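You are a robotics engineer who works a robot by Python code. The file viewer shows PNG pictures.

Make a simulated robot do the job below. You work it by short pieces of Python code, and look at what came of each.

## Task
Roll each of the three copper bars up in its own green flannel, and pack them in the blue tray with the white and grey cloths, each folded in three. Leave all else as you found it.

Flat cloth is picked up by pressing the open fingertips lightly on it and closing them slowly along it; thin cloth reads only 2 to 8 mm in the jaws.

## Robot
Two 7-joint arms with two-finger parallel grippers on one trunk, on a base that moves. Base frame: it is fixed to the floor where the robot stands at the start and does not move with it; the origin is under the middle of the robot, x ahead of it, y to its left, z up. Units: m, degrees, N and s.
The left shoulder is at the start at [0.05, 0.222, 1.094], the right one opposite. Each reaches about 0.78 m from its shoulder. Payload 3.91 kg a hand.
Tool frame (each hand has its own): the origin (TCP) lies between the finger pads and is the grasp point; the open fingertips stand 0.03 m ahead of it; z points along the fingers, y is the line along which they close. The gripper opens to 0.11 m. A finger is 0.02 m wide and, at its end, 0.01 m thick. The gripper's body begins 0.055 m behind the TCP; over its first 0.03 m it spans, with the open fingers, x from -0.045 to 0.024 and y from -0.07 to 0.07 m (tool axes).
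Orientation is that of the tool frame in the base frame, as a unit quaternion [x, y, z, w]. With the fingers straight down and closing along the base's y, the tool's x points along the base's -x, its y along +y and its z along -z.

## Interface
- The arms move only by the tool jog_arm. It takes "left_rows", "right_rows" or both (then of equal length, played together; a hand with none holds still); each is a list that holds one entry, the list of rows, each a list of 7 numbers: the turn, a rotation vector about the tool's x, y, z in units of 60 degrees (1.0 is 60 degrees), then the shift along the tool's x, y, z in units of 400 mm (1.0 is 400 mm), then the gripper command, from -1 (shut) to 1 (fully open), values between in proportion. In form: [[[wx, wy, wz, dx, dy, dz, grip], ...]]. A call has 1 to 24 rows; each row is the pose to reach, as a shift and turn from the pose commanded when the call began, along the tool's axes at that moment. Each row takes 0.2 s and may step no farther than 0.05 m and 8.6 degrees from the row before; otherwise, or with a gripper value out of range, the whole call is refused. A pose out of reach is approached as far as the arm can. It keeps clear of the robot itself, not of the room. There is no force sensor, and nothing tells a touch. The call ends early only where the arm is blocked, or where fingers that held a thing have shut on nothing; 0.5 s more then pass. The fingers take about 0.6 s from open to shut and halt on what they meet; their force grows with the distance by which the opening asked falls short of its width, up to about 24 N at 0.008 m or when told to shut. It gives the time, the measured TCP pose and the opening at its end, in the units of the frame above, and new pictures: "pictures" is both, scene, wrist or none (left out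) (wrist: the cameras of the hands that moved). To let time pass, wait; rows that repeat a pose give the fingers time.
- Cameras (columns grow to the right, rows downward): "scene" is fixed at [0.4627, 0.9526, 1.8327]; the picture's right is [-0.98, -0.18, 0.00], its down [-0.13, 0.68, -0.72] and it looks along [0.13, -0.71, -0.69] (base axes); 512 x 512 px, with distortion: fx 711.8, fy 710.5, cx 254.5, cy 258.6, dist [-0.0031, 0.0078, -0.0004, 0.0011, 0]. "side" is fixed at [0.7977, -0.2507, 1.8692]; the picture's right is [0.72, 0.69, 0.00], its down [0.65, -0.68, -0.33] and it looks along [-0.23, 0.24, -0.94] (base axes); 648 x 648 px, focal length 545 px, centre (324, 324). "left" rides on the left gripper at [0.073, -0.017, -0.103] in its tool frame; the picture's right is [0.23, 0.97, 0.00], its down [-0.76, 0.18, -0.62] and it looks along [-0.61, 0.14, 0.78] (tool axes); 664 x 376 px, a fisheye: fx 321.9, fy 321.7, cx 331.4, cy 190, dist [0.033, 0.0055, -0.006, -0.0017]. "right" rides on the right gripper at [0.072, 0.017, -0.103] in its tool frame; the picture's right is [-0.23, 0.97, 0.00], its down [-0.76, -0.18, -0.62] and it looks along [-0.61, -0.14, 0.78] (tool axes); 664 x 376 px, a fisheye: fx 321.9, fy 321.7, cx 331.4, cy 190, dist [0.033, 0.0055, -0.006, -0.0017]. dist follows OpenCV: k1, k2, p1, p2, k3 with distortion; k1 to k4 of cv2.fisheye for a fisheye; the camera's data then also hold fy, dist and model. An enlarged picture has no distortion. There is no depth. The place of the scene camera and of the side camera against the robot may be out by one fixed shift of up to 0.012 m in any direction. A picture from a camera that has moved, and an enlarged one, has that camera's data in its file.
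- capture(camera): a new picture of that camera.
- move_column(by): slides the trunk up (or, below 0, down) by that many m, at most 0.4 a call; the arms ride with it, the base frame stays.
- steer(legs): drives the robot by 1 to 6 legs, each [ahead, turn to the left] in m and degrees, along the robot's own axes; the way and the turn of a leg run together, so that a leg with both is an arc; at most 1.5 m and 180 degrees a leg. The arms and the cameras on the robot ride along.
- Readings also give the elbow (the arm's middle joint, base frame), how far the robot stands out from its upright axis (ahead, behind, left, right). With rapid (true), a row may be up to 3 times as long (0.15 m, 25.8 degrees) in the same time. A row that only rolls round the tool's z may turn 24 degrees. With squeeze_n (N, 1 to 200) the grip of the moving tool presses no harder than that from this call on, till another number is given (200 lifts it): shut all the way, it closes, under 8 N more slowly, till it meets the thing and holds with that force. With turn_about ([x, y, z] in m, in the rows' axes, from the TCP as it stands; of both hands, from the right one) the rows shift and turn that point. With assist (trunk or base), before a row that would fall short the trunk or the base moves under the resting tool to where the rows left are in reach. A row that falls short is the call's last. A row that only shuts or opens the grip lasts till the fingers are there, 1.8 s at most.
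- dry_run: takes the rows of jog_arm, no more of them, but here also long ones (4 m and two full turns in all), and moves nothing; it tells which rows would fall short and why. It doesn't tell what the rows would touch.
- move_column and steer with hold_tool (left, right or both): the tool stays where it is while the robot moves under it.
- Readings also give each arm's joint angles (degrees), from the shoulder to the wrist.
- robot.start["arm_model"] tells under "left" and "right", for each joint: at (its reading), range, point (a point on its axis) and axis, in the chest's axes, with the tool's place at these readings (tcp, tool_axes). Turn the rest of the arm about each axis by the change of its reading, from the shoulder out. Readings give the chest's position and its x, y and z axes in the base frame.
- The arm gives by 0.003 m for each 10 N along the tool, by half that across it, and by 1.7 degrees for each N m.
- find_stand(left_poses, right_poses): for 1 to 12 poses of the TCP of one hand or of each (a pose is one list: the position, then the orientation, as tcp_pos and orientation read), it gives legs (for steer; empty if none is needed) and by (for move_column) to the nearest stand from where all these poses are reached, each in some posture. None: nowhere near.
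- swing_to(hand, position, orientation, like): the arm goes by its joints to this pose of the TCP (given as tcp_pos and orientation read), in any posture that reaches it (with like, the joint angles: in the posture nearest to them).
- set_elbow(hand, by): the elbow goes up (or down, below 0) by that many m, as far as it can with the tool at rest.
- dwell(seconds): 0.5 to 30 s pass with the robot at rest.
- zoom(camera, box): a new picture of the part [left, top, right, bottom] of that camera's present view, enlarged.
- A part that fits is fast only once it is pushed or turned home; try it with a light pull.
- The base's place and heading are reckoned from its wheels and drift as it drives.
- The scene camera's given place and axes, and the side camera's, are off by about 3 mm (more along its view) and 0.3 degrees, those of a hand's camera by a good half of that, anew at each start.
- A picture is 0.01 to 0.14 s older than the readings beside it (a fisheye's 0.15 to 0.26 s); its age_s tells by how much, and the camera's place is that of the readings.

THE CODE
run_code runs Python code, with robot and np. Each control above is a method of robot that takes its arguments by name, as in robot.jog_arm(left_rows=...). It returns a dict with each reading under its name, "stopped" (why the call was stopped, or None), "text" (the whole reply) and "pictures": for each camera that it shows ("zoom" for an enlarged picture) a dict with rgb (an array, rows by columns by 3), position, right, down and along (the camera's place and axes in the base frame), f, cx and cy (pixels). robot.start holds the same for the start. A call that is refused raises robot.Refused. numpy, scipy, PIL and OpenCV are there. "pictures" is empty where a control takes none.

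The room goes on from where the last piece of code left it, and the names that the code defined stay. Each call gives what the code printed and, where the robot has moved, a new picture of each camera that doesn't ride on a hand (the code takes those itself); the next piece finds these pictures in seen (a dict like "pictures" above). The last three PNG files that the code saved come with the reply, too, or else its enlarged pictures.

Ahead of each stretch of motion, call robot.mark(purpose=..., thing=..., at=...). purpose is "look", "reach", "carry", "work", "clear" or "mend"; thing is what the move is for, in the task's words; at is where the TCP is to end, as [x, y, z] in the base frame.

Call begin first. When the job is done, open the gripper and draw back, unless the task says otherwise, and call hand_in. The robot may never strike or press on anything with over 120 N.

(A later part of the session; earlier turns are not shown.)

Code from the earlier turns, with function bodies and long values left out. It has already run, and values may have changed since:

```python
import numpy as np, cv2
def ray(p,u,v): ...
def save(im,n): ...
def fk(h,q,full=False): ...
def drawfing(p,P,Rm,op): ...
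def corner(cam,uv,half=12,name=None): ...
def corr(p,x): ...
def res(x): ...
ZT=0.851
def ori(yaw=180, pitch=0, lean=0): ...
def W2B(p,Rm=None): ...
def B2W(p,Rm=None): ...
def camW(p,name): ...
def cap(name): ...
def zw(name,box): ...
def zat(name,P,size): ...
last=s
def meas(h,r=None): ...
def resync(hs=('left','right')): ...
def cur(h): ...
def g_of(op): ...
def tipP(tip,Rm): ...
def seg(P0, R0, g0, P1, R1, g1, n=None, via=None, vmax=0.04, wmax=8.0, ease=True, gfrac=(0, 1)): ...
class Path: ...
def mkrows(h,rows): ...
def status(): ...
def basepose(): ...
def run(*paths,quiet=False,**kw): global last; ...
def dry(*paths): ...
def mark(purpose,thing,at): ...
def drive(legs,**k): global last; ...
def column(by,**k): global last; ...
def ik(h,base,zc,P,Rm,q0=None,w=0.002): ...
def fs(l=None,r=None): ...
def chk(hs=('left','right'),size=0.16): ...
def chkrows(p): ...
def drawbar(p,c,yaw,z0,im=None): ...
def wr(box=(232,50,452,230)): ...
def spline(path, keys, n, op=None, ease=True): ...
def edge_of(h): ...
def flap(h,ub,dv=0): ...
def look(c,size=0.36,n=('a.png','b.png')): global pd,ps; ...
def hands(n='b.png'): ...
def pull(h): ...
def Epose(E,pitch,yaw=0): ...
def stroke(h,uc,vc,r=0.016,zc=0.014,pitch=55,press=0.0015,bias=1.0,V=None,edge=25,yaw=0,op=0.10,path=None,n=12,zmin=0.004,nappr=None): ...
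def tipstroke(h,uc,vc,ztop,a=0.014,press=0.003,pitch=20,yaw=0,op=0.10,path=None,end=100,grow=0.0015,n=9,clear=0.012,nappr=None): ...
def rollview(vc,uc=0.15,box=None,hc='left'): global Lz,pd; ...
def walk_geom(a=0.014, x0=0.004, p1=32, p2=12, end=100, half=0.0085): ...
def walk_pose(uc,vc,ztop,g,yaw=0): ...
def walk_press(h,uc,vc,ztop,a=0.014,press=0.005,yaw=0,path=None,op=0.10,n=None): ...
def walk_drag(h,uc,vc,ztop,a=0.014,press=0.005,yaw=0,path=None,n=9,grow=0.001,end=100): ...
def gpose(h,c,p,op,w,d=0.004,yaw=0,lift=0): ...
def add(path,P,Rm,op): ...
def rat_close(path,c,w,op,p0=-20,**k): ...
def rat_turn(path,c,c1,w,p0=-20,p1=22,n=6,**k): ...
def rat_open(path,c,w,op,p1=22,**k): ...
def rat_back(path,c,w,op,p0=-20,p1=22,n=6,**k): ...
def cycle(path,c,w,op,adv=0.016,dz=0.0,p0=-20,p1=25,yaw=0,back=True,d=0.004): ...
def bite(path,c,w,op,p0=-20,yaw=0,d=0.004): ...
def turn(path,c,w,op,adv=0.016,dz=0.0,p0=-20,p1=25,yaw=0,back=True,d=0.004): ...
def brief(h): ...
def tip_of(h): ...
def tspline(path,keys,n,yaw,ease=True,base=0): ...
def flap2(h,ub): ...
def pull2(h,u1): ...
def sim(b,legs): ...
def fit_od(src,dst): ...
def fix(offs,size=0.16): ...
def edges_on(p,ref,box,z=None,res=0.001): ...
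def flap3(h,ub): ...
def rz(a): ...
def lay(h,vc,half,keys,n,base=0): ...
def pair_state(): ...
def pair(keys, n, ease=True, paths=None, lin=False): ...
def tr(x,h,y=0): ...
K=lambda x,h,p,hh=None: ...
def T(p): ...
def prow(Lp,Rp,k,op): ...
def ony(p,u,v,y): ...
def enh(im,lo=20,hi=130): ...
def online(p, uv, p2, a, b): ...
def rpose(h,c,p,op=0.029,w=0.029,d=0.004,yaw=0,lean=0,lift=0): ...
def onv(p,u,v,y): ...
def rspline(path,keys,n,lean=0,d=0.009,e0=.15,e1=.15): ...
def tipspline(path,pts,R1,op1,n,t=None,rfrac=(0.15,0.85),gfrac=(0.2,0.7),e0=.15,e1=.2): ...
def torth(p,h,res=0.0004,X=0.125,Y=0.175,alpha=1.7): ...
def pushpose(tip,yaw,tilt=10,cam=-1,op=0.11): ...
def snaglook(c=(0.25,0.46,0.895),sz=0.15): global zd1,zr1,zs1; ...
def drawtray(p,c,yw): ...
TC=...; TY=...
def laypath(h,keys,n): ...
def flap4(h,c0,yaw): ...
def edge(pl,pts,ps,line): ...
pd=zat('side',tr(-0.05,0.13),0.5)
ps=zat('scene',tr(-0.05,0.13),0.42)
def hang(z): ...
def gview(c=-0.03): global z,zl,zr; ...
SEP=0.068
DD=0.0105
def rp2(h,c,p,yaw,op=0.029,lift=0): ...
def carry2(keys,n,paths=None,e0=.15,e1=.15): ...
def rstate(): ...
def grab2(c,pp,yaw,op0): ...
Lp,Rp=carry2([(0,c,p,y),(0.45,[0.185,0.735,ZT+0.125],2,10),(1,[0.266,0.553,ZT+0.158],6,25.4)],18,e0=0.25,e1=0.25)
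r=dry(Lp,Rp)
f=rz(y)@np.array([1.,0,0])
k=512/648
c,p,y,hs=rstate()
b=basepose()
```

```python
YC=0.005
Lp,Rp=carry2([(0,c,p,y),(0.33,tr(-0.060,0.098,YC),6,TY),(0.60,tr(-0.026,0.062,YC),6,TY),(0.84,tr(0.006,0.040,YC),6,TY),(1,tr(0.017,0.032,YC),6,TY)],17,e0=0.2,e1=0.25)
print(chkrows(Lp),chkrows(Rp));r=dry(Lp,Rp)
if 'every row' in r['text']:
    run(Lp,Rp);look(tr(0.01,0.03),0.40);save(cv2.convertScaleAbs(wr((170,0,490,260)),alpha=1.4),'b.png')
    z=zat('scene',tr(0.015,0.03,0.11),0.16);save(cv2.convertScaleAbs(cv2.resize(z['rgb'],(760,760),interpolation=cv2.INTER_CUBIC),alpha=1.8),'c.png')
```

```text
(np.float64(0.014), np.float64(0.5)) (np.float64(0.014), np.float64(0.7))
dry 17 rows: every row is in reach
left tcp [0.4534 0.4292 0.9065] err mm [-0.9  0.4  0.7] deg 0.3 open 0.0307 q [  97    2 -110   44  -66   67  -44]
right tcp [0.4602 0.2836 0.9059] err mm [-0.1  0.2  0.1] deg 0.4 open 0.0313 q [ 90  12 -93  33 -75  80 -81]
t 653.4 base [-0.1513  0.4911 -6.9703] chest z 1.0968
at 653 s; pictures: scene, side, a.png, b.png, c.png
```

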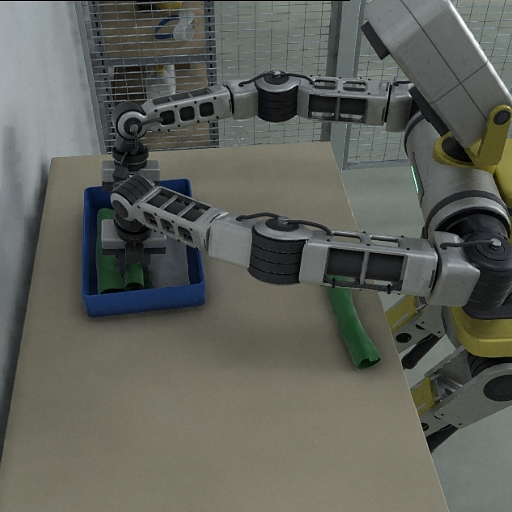

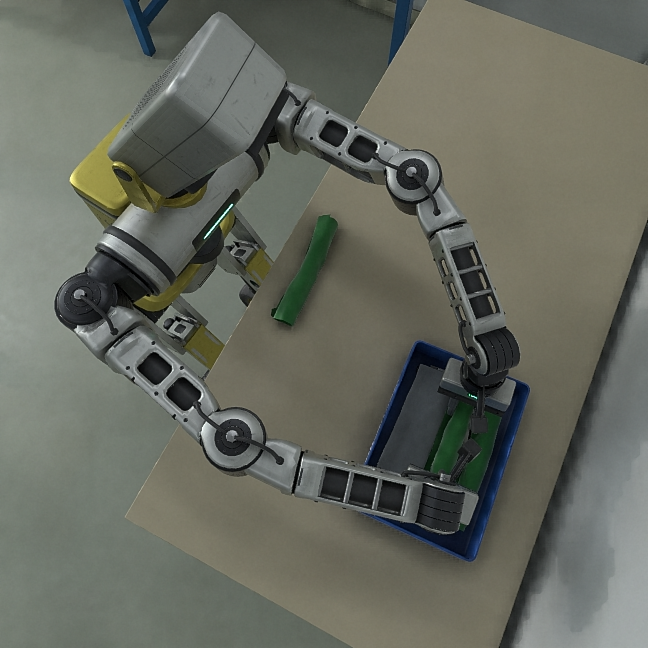

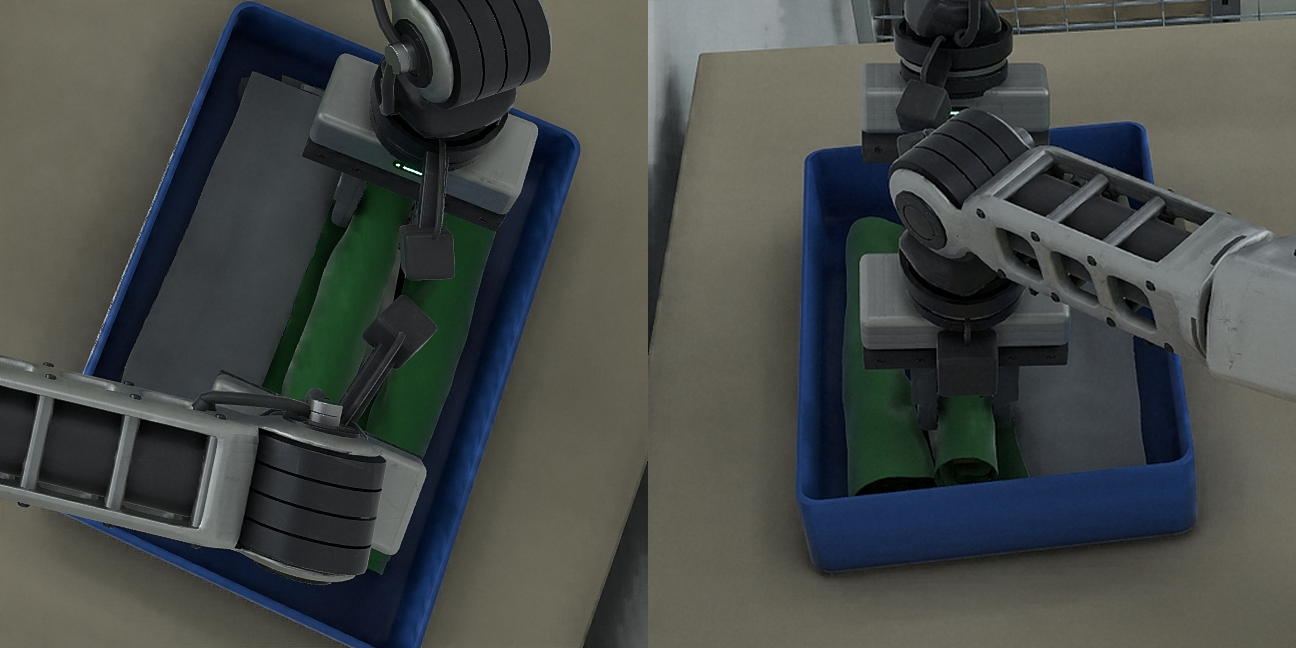

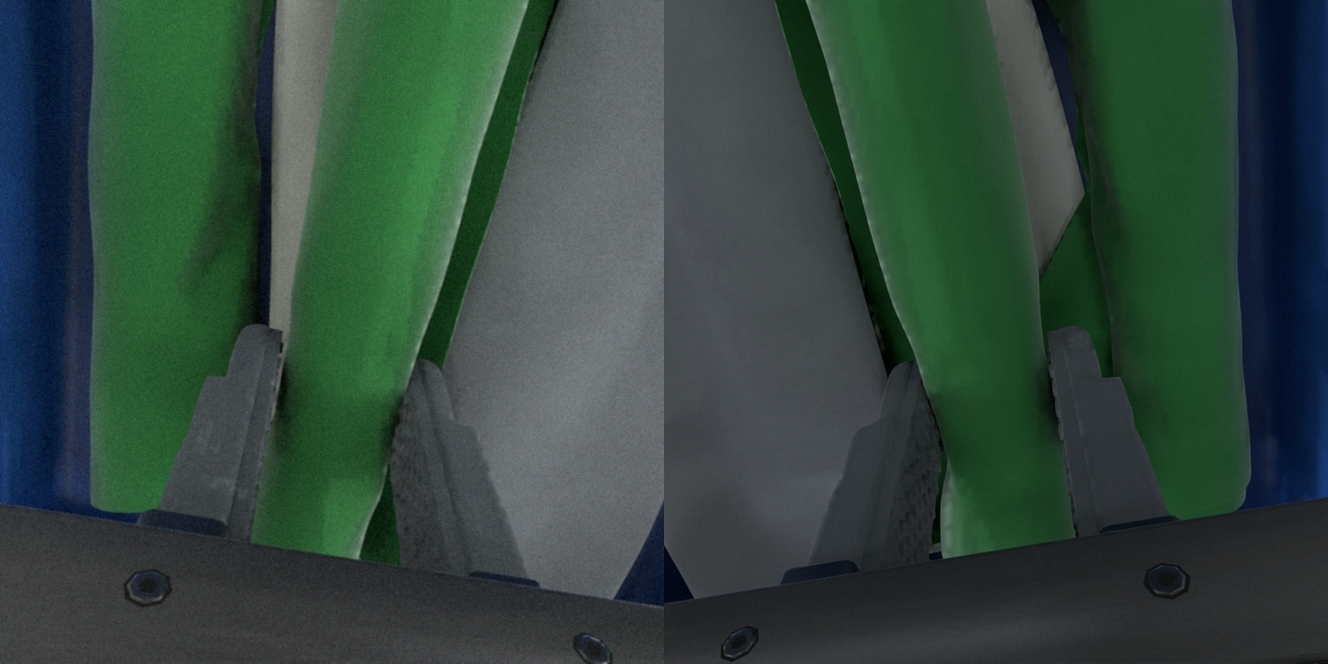

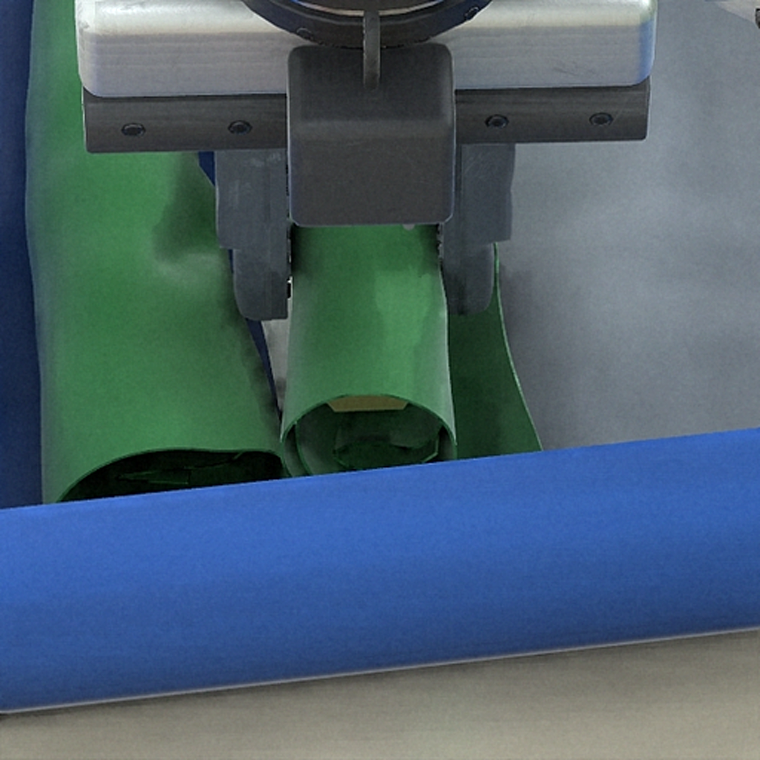

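```python
c,p,y,hs=rstate()
Lp,Rp=carry2([(0,c,p,y),(1,tr(0.017,0.0215,YC),5.5,TY)],4,e1=0.4);Lp.hold(1);Rp.hold(1)
run(Lp,Rp,quiet=True);brief('left');brief('right')
save(cv2.convertScaleAbs(wr((170,0,490,260)),alpha=1.4),'b.png')
z=zat('scene',tr(0.015,0.03,0.11),0.16);save(cv2.convertScaleAbs(cv2.resize(z['rgb'],(760,760),interpolation=cv2.INTER_CUBIC),alpha=1.8),'c.png')
```

```text
left open 0.0307 err [-0.9  0.4  0.4] q [  96    2 -110   42  -66   67  -45]
right open 0.0313 err [-0.5  0.1  0.4] q [ 89  12 -93  32 -75  79 -81]
at 655 s; pictures: scene, side, b.png, c.png
```

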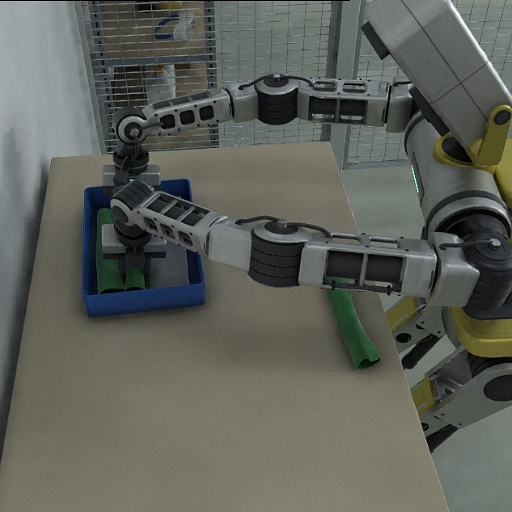

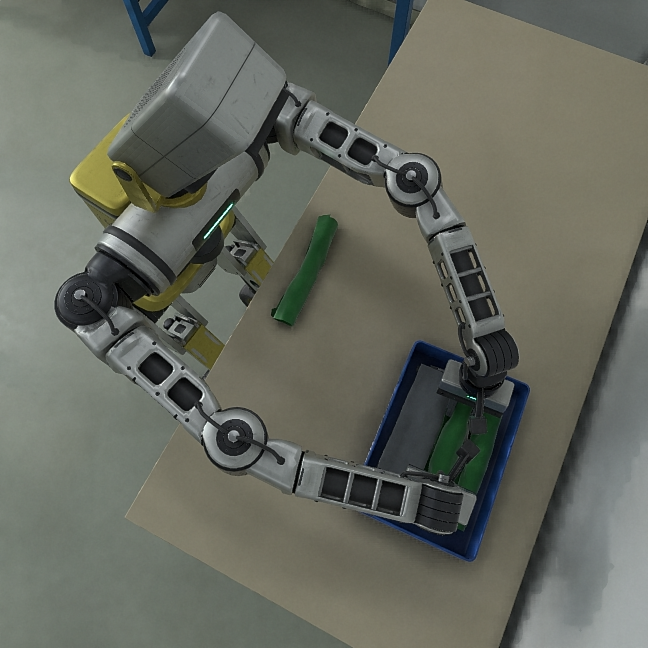

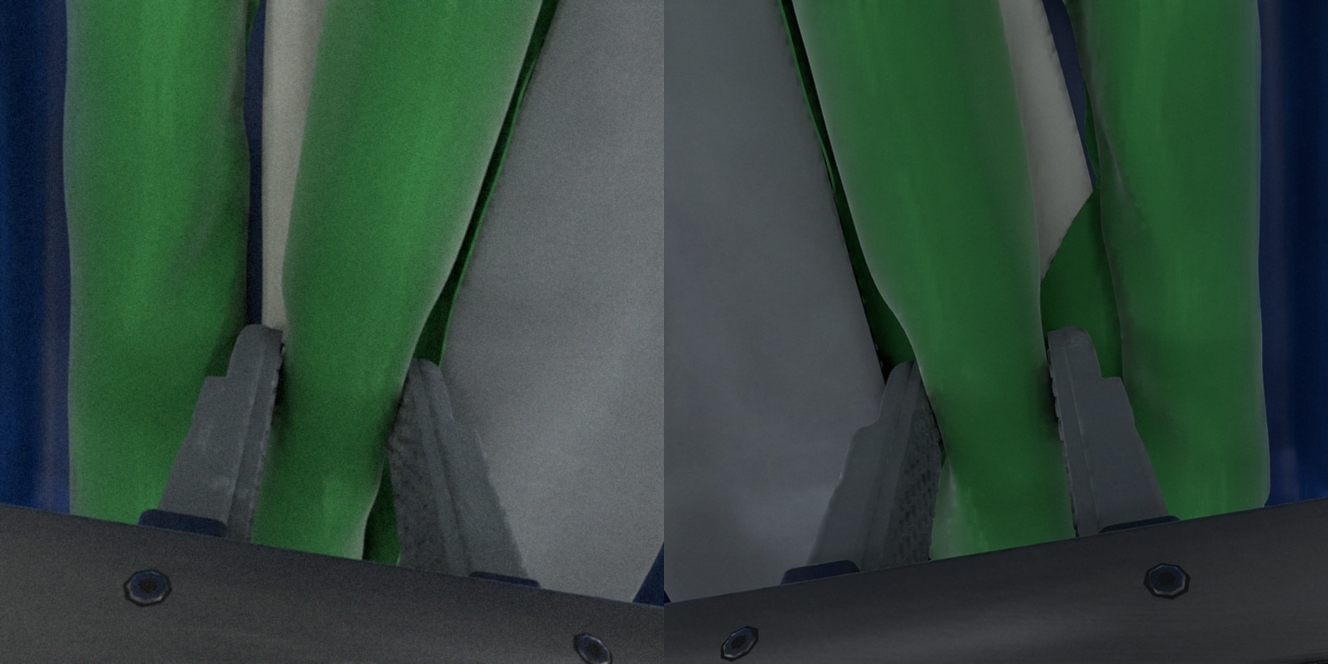

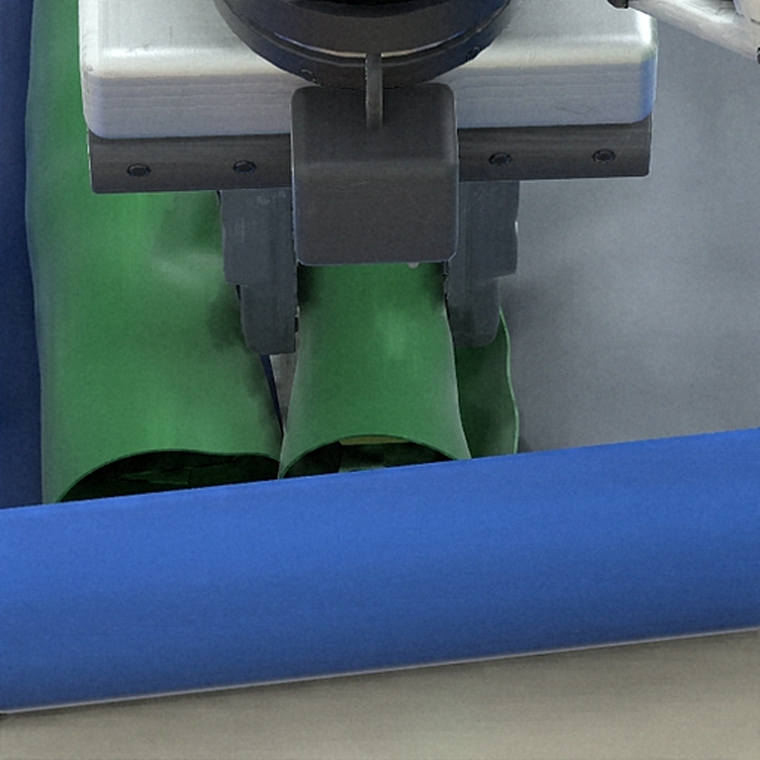

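```python
Lp,Rp=Path('left'),Path('right')
for p in(Lp,Rp):
    for x,h,pp,o in[(0.017,0.0203,5,0),(0.017,0.0203,5,0.034),(0.017,0.021,5,0.040),(0.017,0.022,5,0.040),(0.017,0.032,5,0.040),(0.016,0.050,5,0.041),(0.012,0.072,5,0.045),(0.002,0.096,5,0.05),(-0.016,0.115,5,0.055),(-0.035,0.122,5,0.058)]:
        add(p,*rp2(p.h,tr(x,h,YC),pp,TY),o)
print(chkrows(Lp),chkrows(Rp));r=dry(Lp,Rp)
if 'every row' in r['text']:
    mark('clear','roll of bar C',Lp.P);run(Lp,Rp);look(tr(0.01,0.02),0.40);hands()
    save(np.hstack([torth(pd,0.02),torth(ps,0.02)]),'c.png')
```

```text
(np.float64(0.026), np.float64(0.5)) (np.float64(0.026), np.float64(0.5))
dry 10 rows: every row is in reach
left tcp [0.4014 0.4263 0.9964] err mm [-1.3 -0.3  0.6] deg 0.1 open 0.058 q [ 110    9 -109   62  -62   72  -33]
right tcp [0.4078 0.2811 0.996 ] err mm [-0.9 -0.2  0.2] deg 0.3 open 0.0583 q [100  25 -91  59 -74  87 -66]
t 658.2 base [-0.1513  0.4911 -6.9703] chest z 1.097
at 658 s; pictures: scene, side, a.png, b.png, c.png
```

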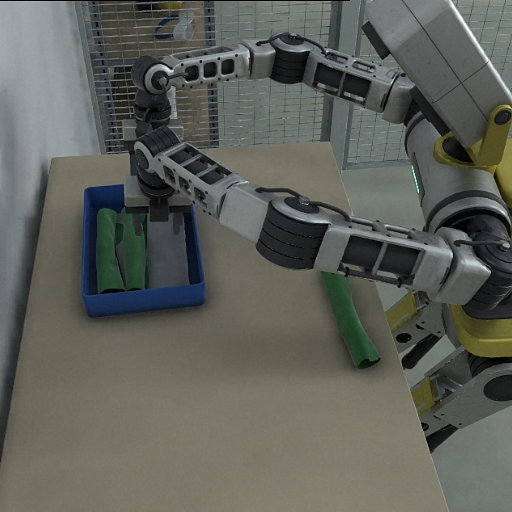

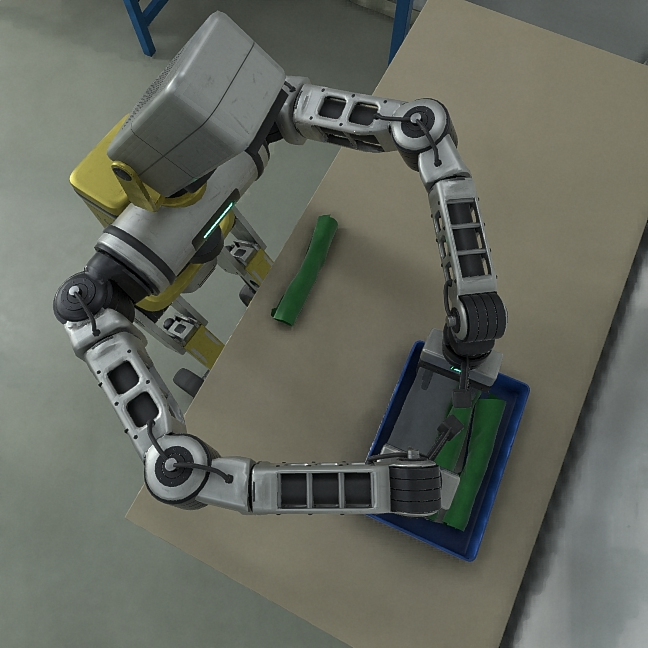

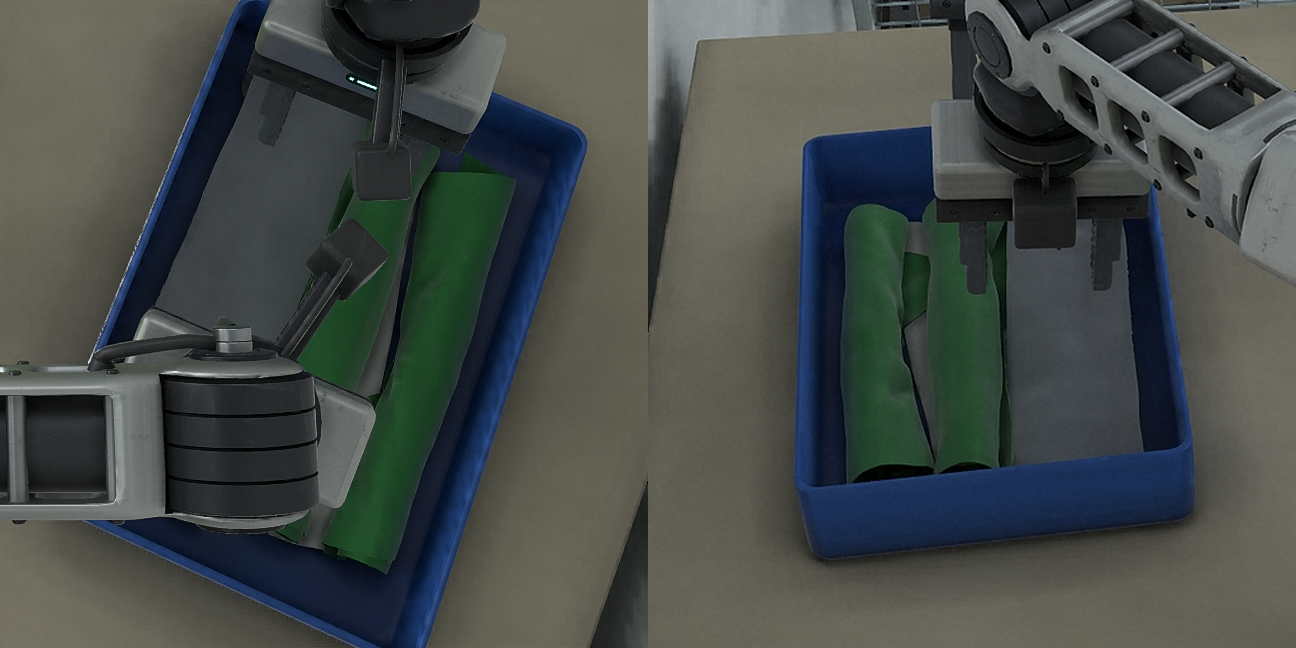

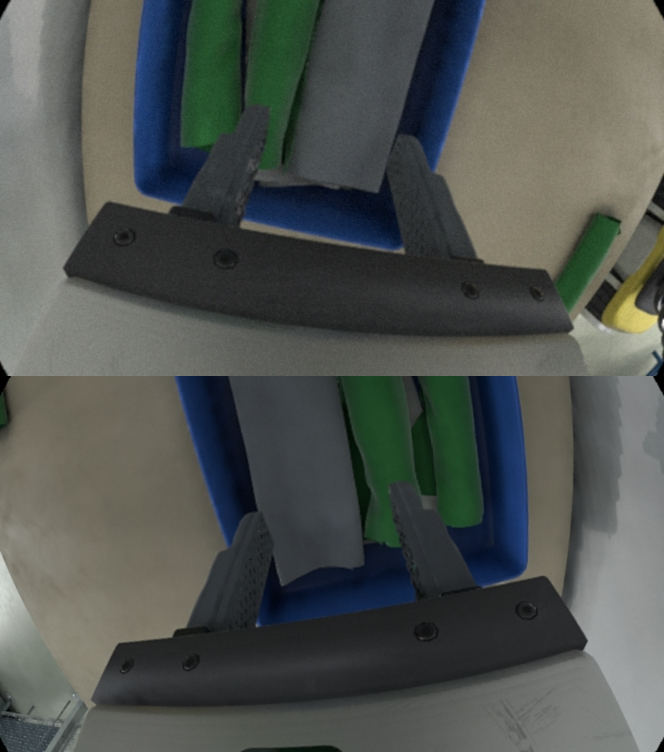

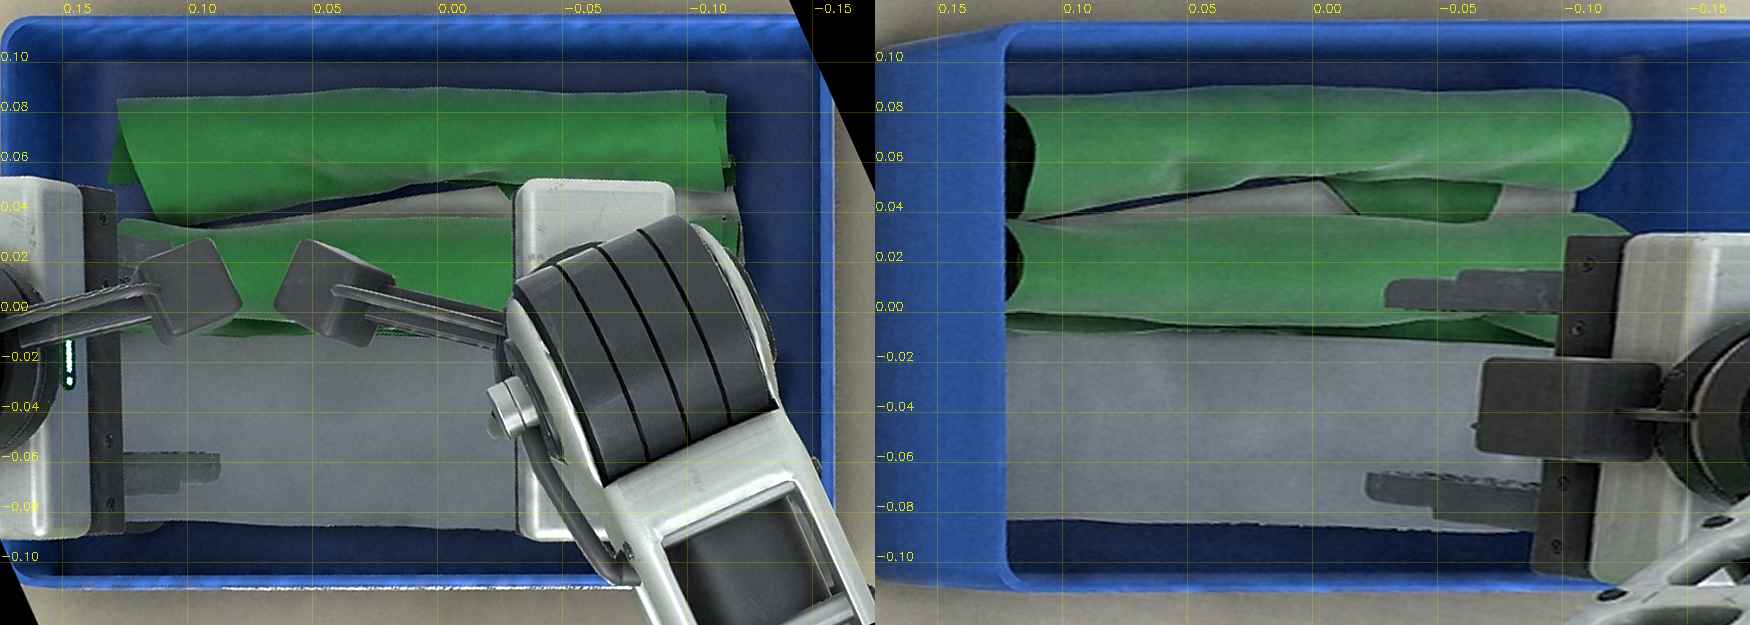

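```python
b=sim(basepose(),[[-0.063,7.5]]);cA=np.array([0.0765,0.568,0.867])
for h in('left','right'):
    print(h,'pick',*ik(h,b,1.097,*rp2(h,cA,-6,5))[:3]);print(h,'put',*ik(h,b,1.097,*rp2(h,tr(-0.043,0.027,0.003),6,TY))[:3])
mark('reach','roll of bar A',rp2('left',cA,-6,5)[0])
drive([[-0.063,7.5]]);save(chk(),'a.png')
zd=zat('side',[0.08,0.57,0.86],0.32);zs=zat('scene',[0.08,0.57,0.86],0.32)
save(cv2.convertScaleAbs(np.hstack([drawbar(zd,cA,5,0.855),cv2.resize(drawbar(zs,cA,5,0.855),(648,648))]),alpha=1.4),'b.png')
```

```text
[-0.2142  0.4946  0.5297]
left pick [ 72  58 -77 136 -90  82  -9] 0.0 0.0
left put [ 88 -21 -87   9 -85  76 -60] 5.0 0.6
right pick [ 79  26 -85 121 -93  81   0] 0.0 0.0
right put [ 85  29 -82  50 -86  82 -73] 0.0 0.0
stopped None
left tcp [0.3434 0.5053 0.9958] err mm [0. 0. 0.] deg 0.0 open 0.058 q [ 110    9 -109   62  -62   72  -33]
right tcp [0.3692 0.3621 0.9965] err mm [0. 0. 0.] deg 0.0 open 0.0583 q [100  25 -91  58 -74  87 -66]
t 659.6 base [-0.2163  0.4933  0.9297] chest z 1.0969
at 660 s; pictures: scene, side, a.png, b.png
```

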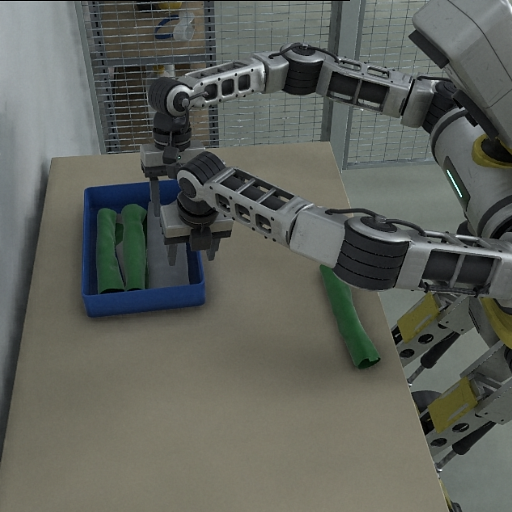

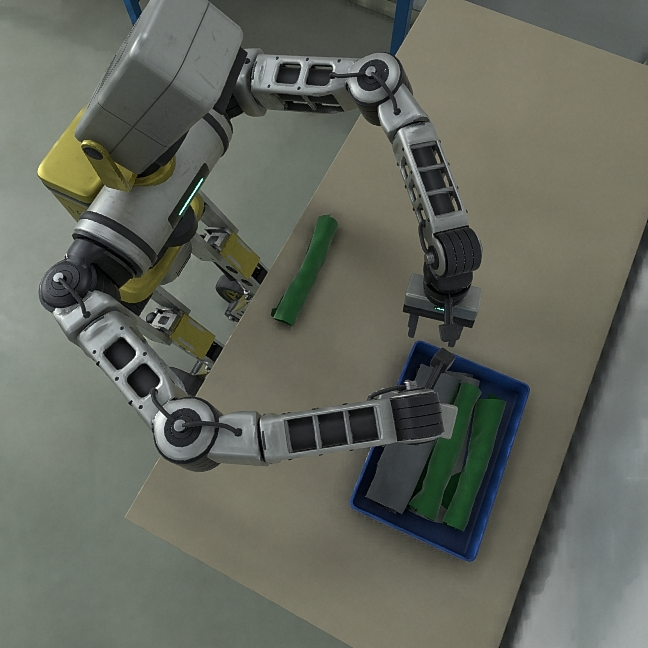

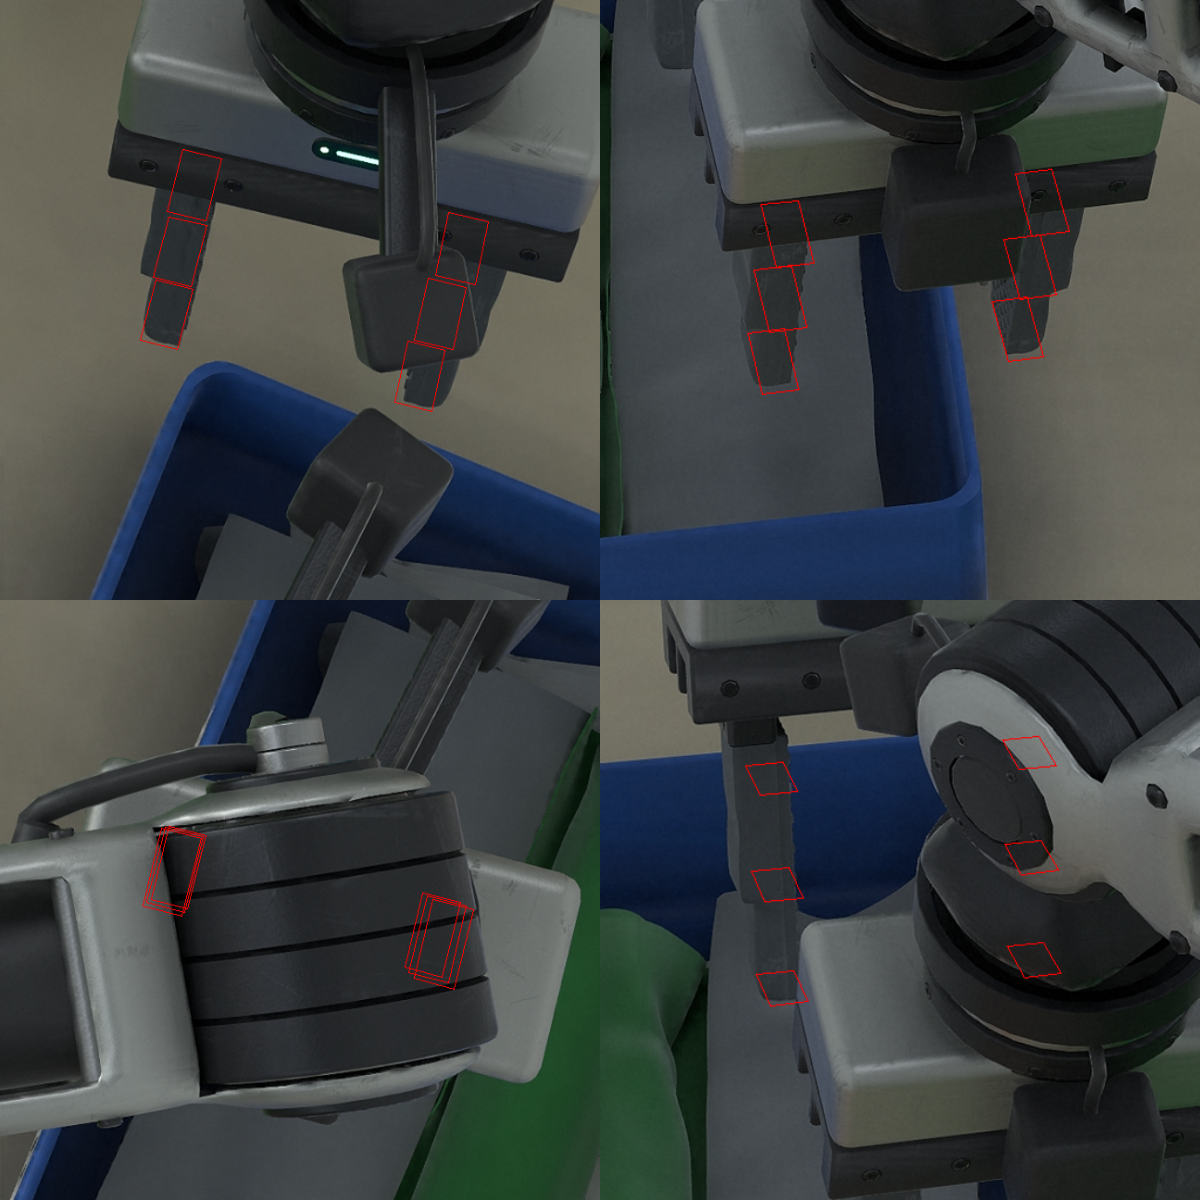

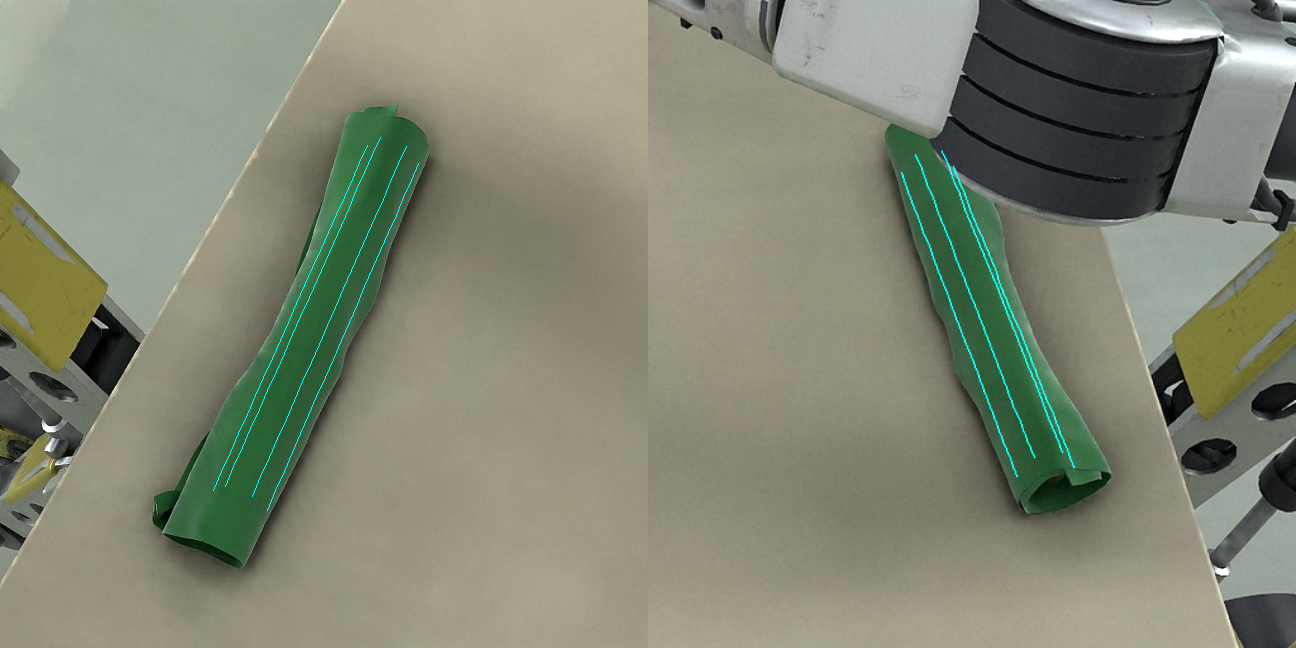

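```python
LNS={'left':20,'right':11}
def rp2(h,c,p,yaw,op=0.029,lift=0):
    sg=1 if h=='left' else -1;l=rz(yaw)@np.array([0,1.,0])
    return rpose(h,np.array(c,float)+sg*SEP*l,p,op=op,d=DD,yaw=yaw,lean=-sg*LNS[h],lift=lift)
SEP=0.070;DD=0.010;b=basepose()
for h in('left','right'):
    print(h,'pick',*ik(h,b,1.097,*rp2(h,cA,-4,5))[:3])
    for pp in(5,7): print(h,'put',pp,*ik(h,b,1.097,*rp2(h,tr(-0.044,0.027,0.007),pp,TY))[:3])
Lp,Rp=Path('left'),Path('right')
for p in(Lp,Rp): add(p,*rp2(p.h,tr(-0.044,0.027,0.007),7,TY),0.058)
r=dry(Lp,Rp)
for h in('left','right'):
    P,Rm=rp2(h,cA,-4,5,op=0.058);Tp=P+0.03*Rm[:,2]
    print(h,'lowest',min((Tp+a*Rm[:,0]+b_*Rm[:,1])[2] for a in(-.01,.01) for b_ in(-.039,.039))-ZT)
```

```text
left pick [ 68  64 -75 137 -91  76 -14] 0.0 0.0
left put 5 [ 87 -19 -83   9 -83  75 -64] 0.7 0.1
left put 7 [ 87 -12 -84  23 -85  73 -57] 0.0 0.0
right pick [ 80  24 -86 121 -94  83   2] 0.0 0.0
right put 5 [ 86  28 -83  50 -87  83 -71] 0.0 0.0
right put 7 [ 86  30 -83  53 -88  81 -69] 0.0 0.0
dry 1 rows: every row is in reach
left lowest 0.00150506063090039
right lowest 0.0025951645610786667
at 660 s; pictures: scene, side
```

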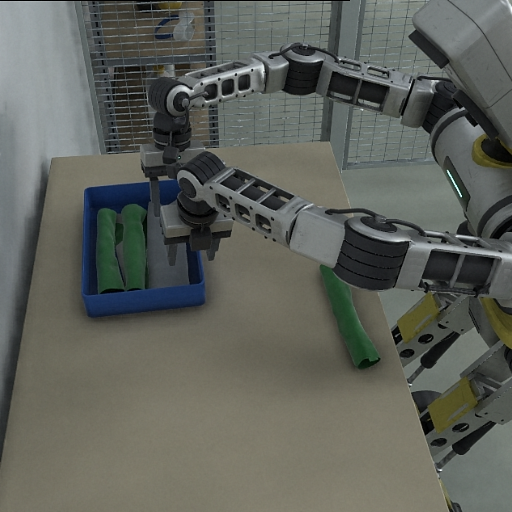

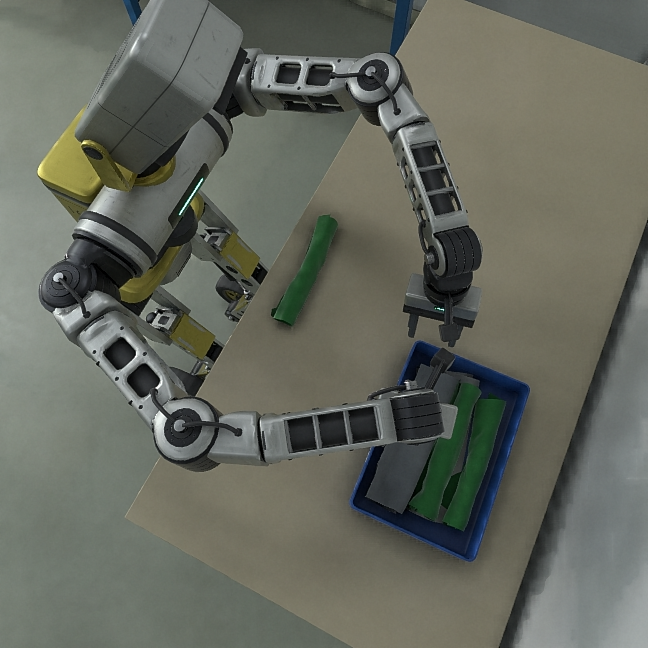

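```python
PP=-4;cA=np.array([0.0765,0.568,0.867]);paths=[]
for h in('left','right'):
    P,Rm=rp2(h,cA,PP,5,op=0.06,lift=0.04);p=Path(h)
    p.to(P,Rm,op=0.06,via=[(p.P+P)/2+[-0.04,0.02,0.045]],n=13);paths.append(p)
Lp,Rp=paths
print(chkrows(Lp),chkrows(Rp),[round((a[0]+0.03*a[1][:,2])[2]-ZT,3) for a in Rp.rows]);r=dry(Lp,Rp)
if 'every row' in r['text']:
    run(Lp,Rp)
    save(cv2.convertScaleAbs(np.vstack([drawbar(cap(h),cA,5,0.855) for h in('left','right')]),alpha=1.3),'b.png')
    zd=zat('side',tr(0,0.02),0.38);zs=zat('scene',tr(0,0.02),0.38)
    save(np.hstack([torth(zd,0.02),torth(zs,0.02)]),'c.png')
```

```text
(np.float64(0.031), np.float64(1.2)) (np.float64(0.032), np.float64(1.0)) [np.float64(0.117), np.float64(0.117), np.float64(0.118), np.float64(0.117), np.float64(0.114), np.float64(0.11), np.float64(0.104), np.float64(0.097), np.float64(0.087), np.float64(0.074), np.float64(0.06), np.float64(0.051), np.float64(0.047)]
dry 13 rows: every row is in reach
left tcp [0.0702 0.6442 0.9263] err mm [-1.  -0.5 -0.5] deg 0.1 open 0.058 q [ 118   61 -119  138  -74   59  -16]
right tcp [0.0835 0.494  0.9278] err mm [-0.8 -0.5  0.1] deg 0.3 open 0.0583 q [ 99  25 -96 122 -80  73   1]
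t 662.7 base [-0.2166  0.4933  0.9297] chest z 1.0968
at 663 s; pictures: scene, side, b.png, c.png
```

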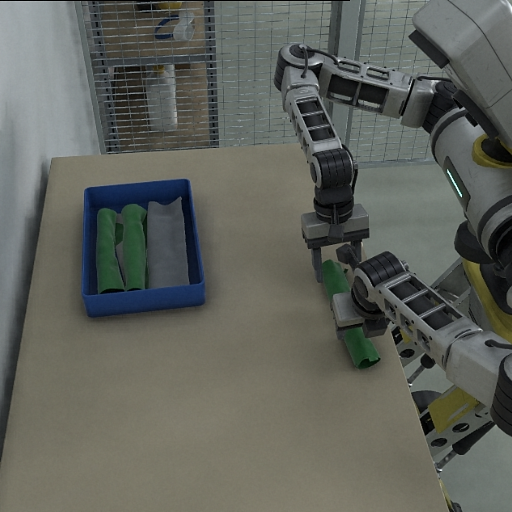

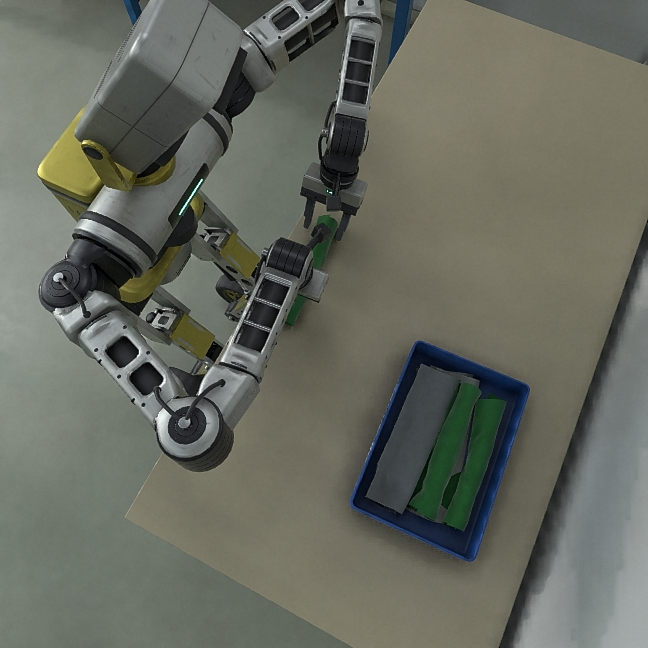

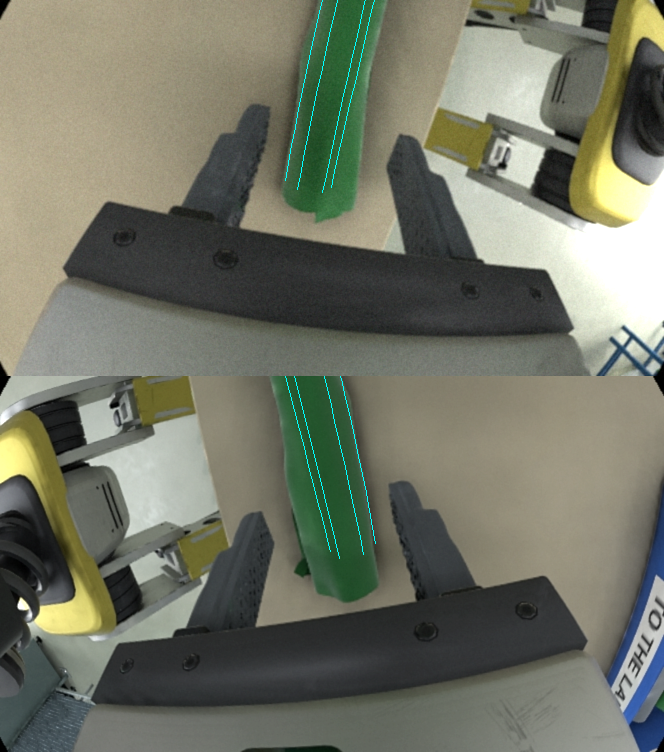

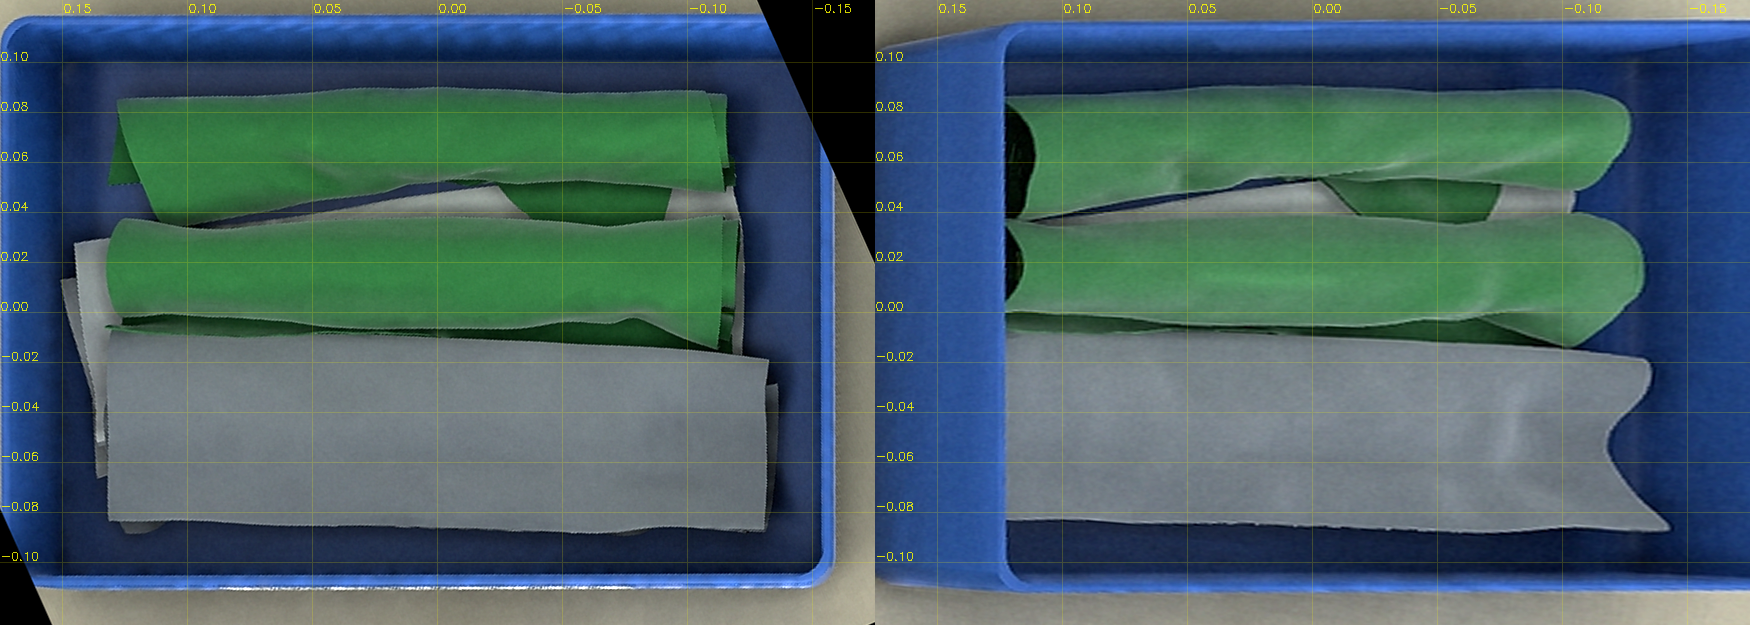

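```python
cA=np.array([0.0748,0.568,0.867])
Lp,Rp=grab2(cA,PP,5,0.058);r=dry(Lp,Rp)
if 'every row' in r['text']:
    run(Lp,Rp,quiet=True);brief('left');brief('right');a=wr((200,20,460,240))
    if all(0.024<last[h+'_opening']<0.035 for h in('left','right')):
        mark('carry','roll of bar A',rp2('left',tr(-0.044,0.027,0.007),7,TY)[0])
        Lp,Rp=carry2([(0,cA,PP,5),(1,cA+[0.015,0,0.05],PP+2,5)],6,e0=0.4,e1=0.3);run(Lp,Rp,quiet=True);brief('left');brief('right')
        save(cv2.convertScaleAbs(np.vstack([a,wr((200,20,460,240))]),alpha=1.3),'b.png');look(cA+[0,0,0.04],0.36)
```

```text
dry 10 rows: every row is in reach
left open 0.0307 err [-1.  -0.3  0.3] q [ 112   60 -122  138  -83   54  -14]
right open 0.0307 err [-0.7 -0.2  0.8] q [  96   24 -101  122  -86   69    2]
left open 0.0307 err [-0.5  0.2 -0.1] q [ 119   60 -118  137  -74   60  -16]
right open 0.0307 err [-0.4  0.3 -0. ] q [101  25 -95 120 -80  74   0]
at 673 s; pictures: scene, side, b.png, a.png
```

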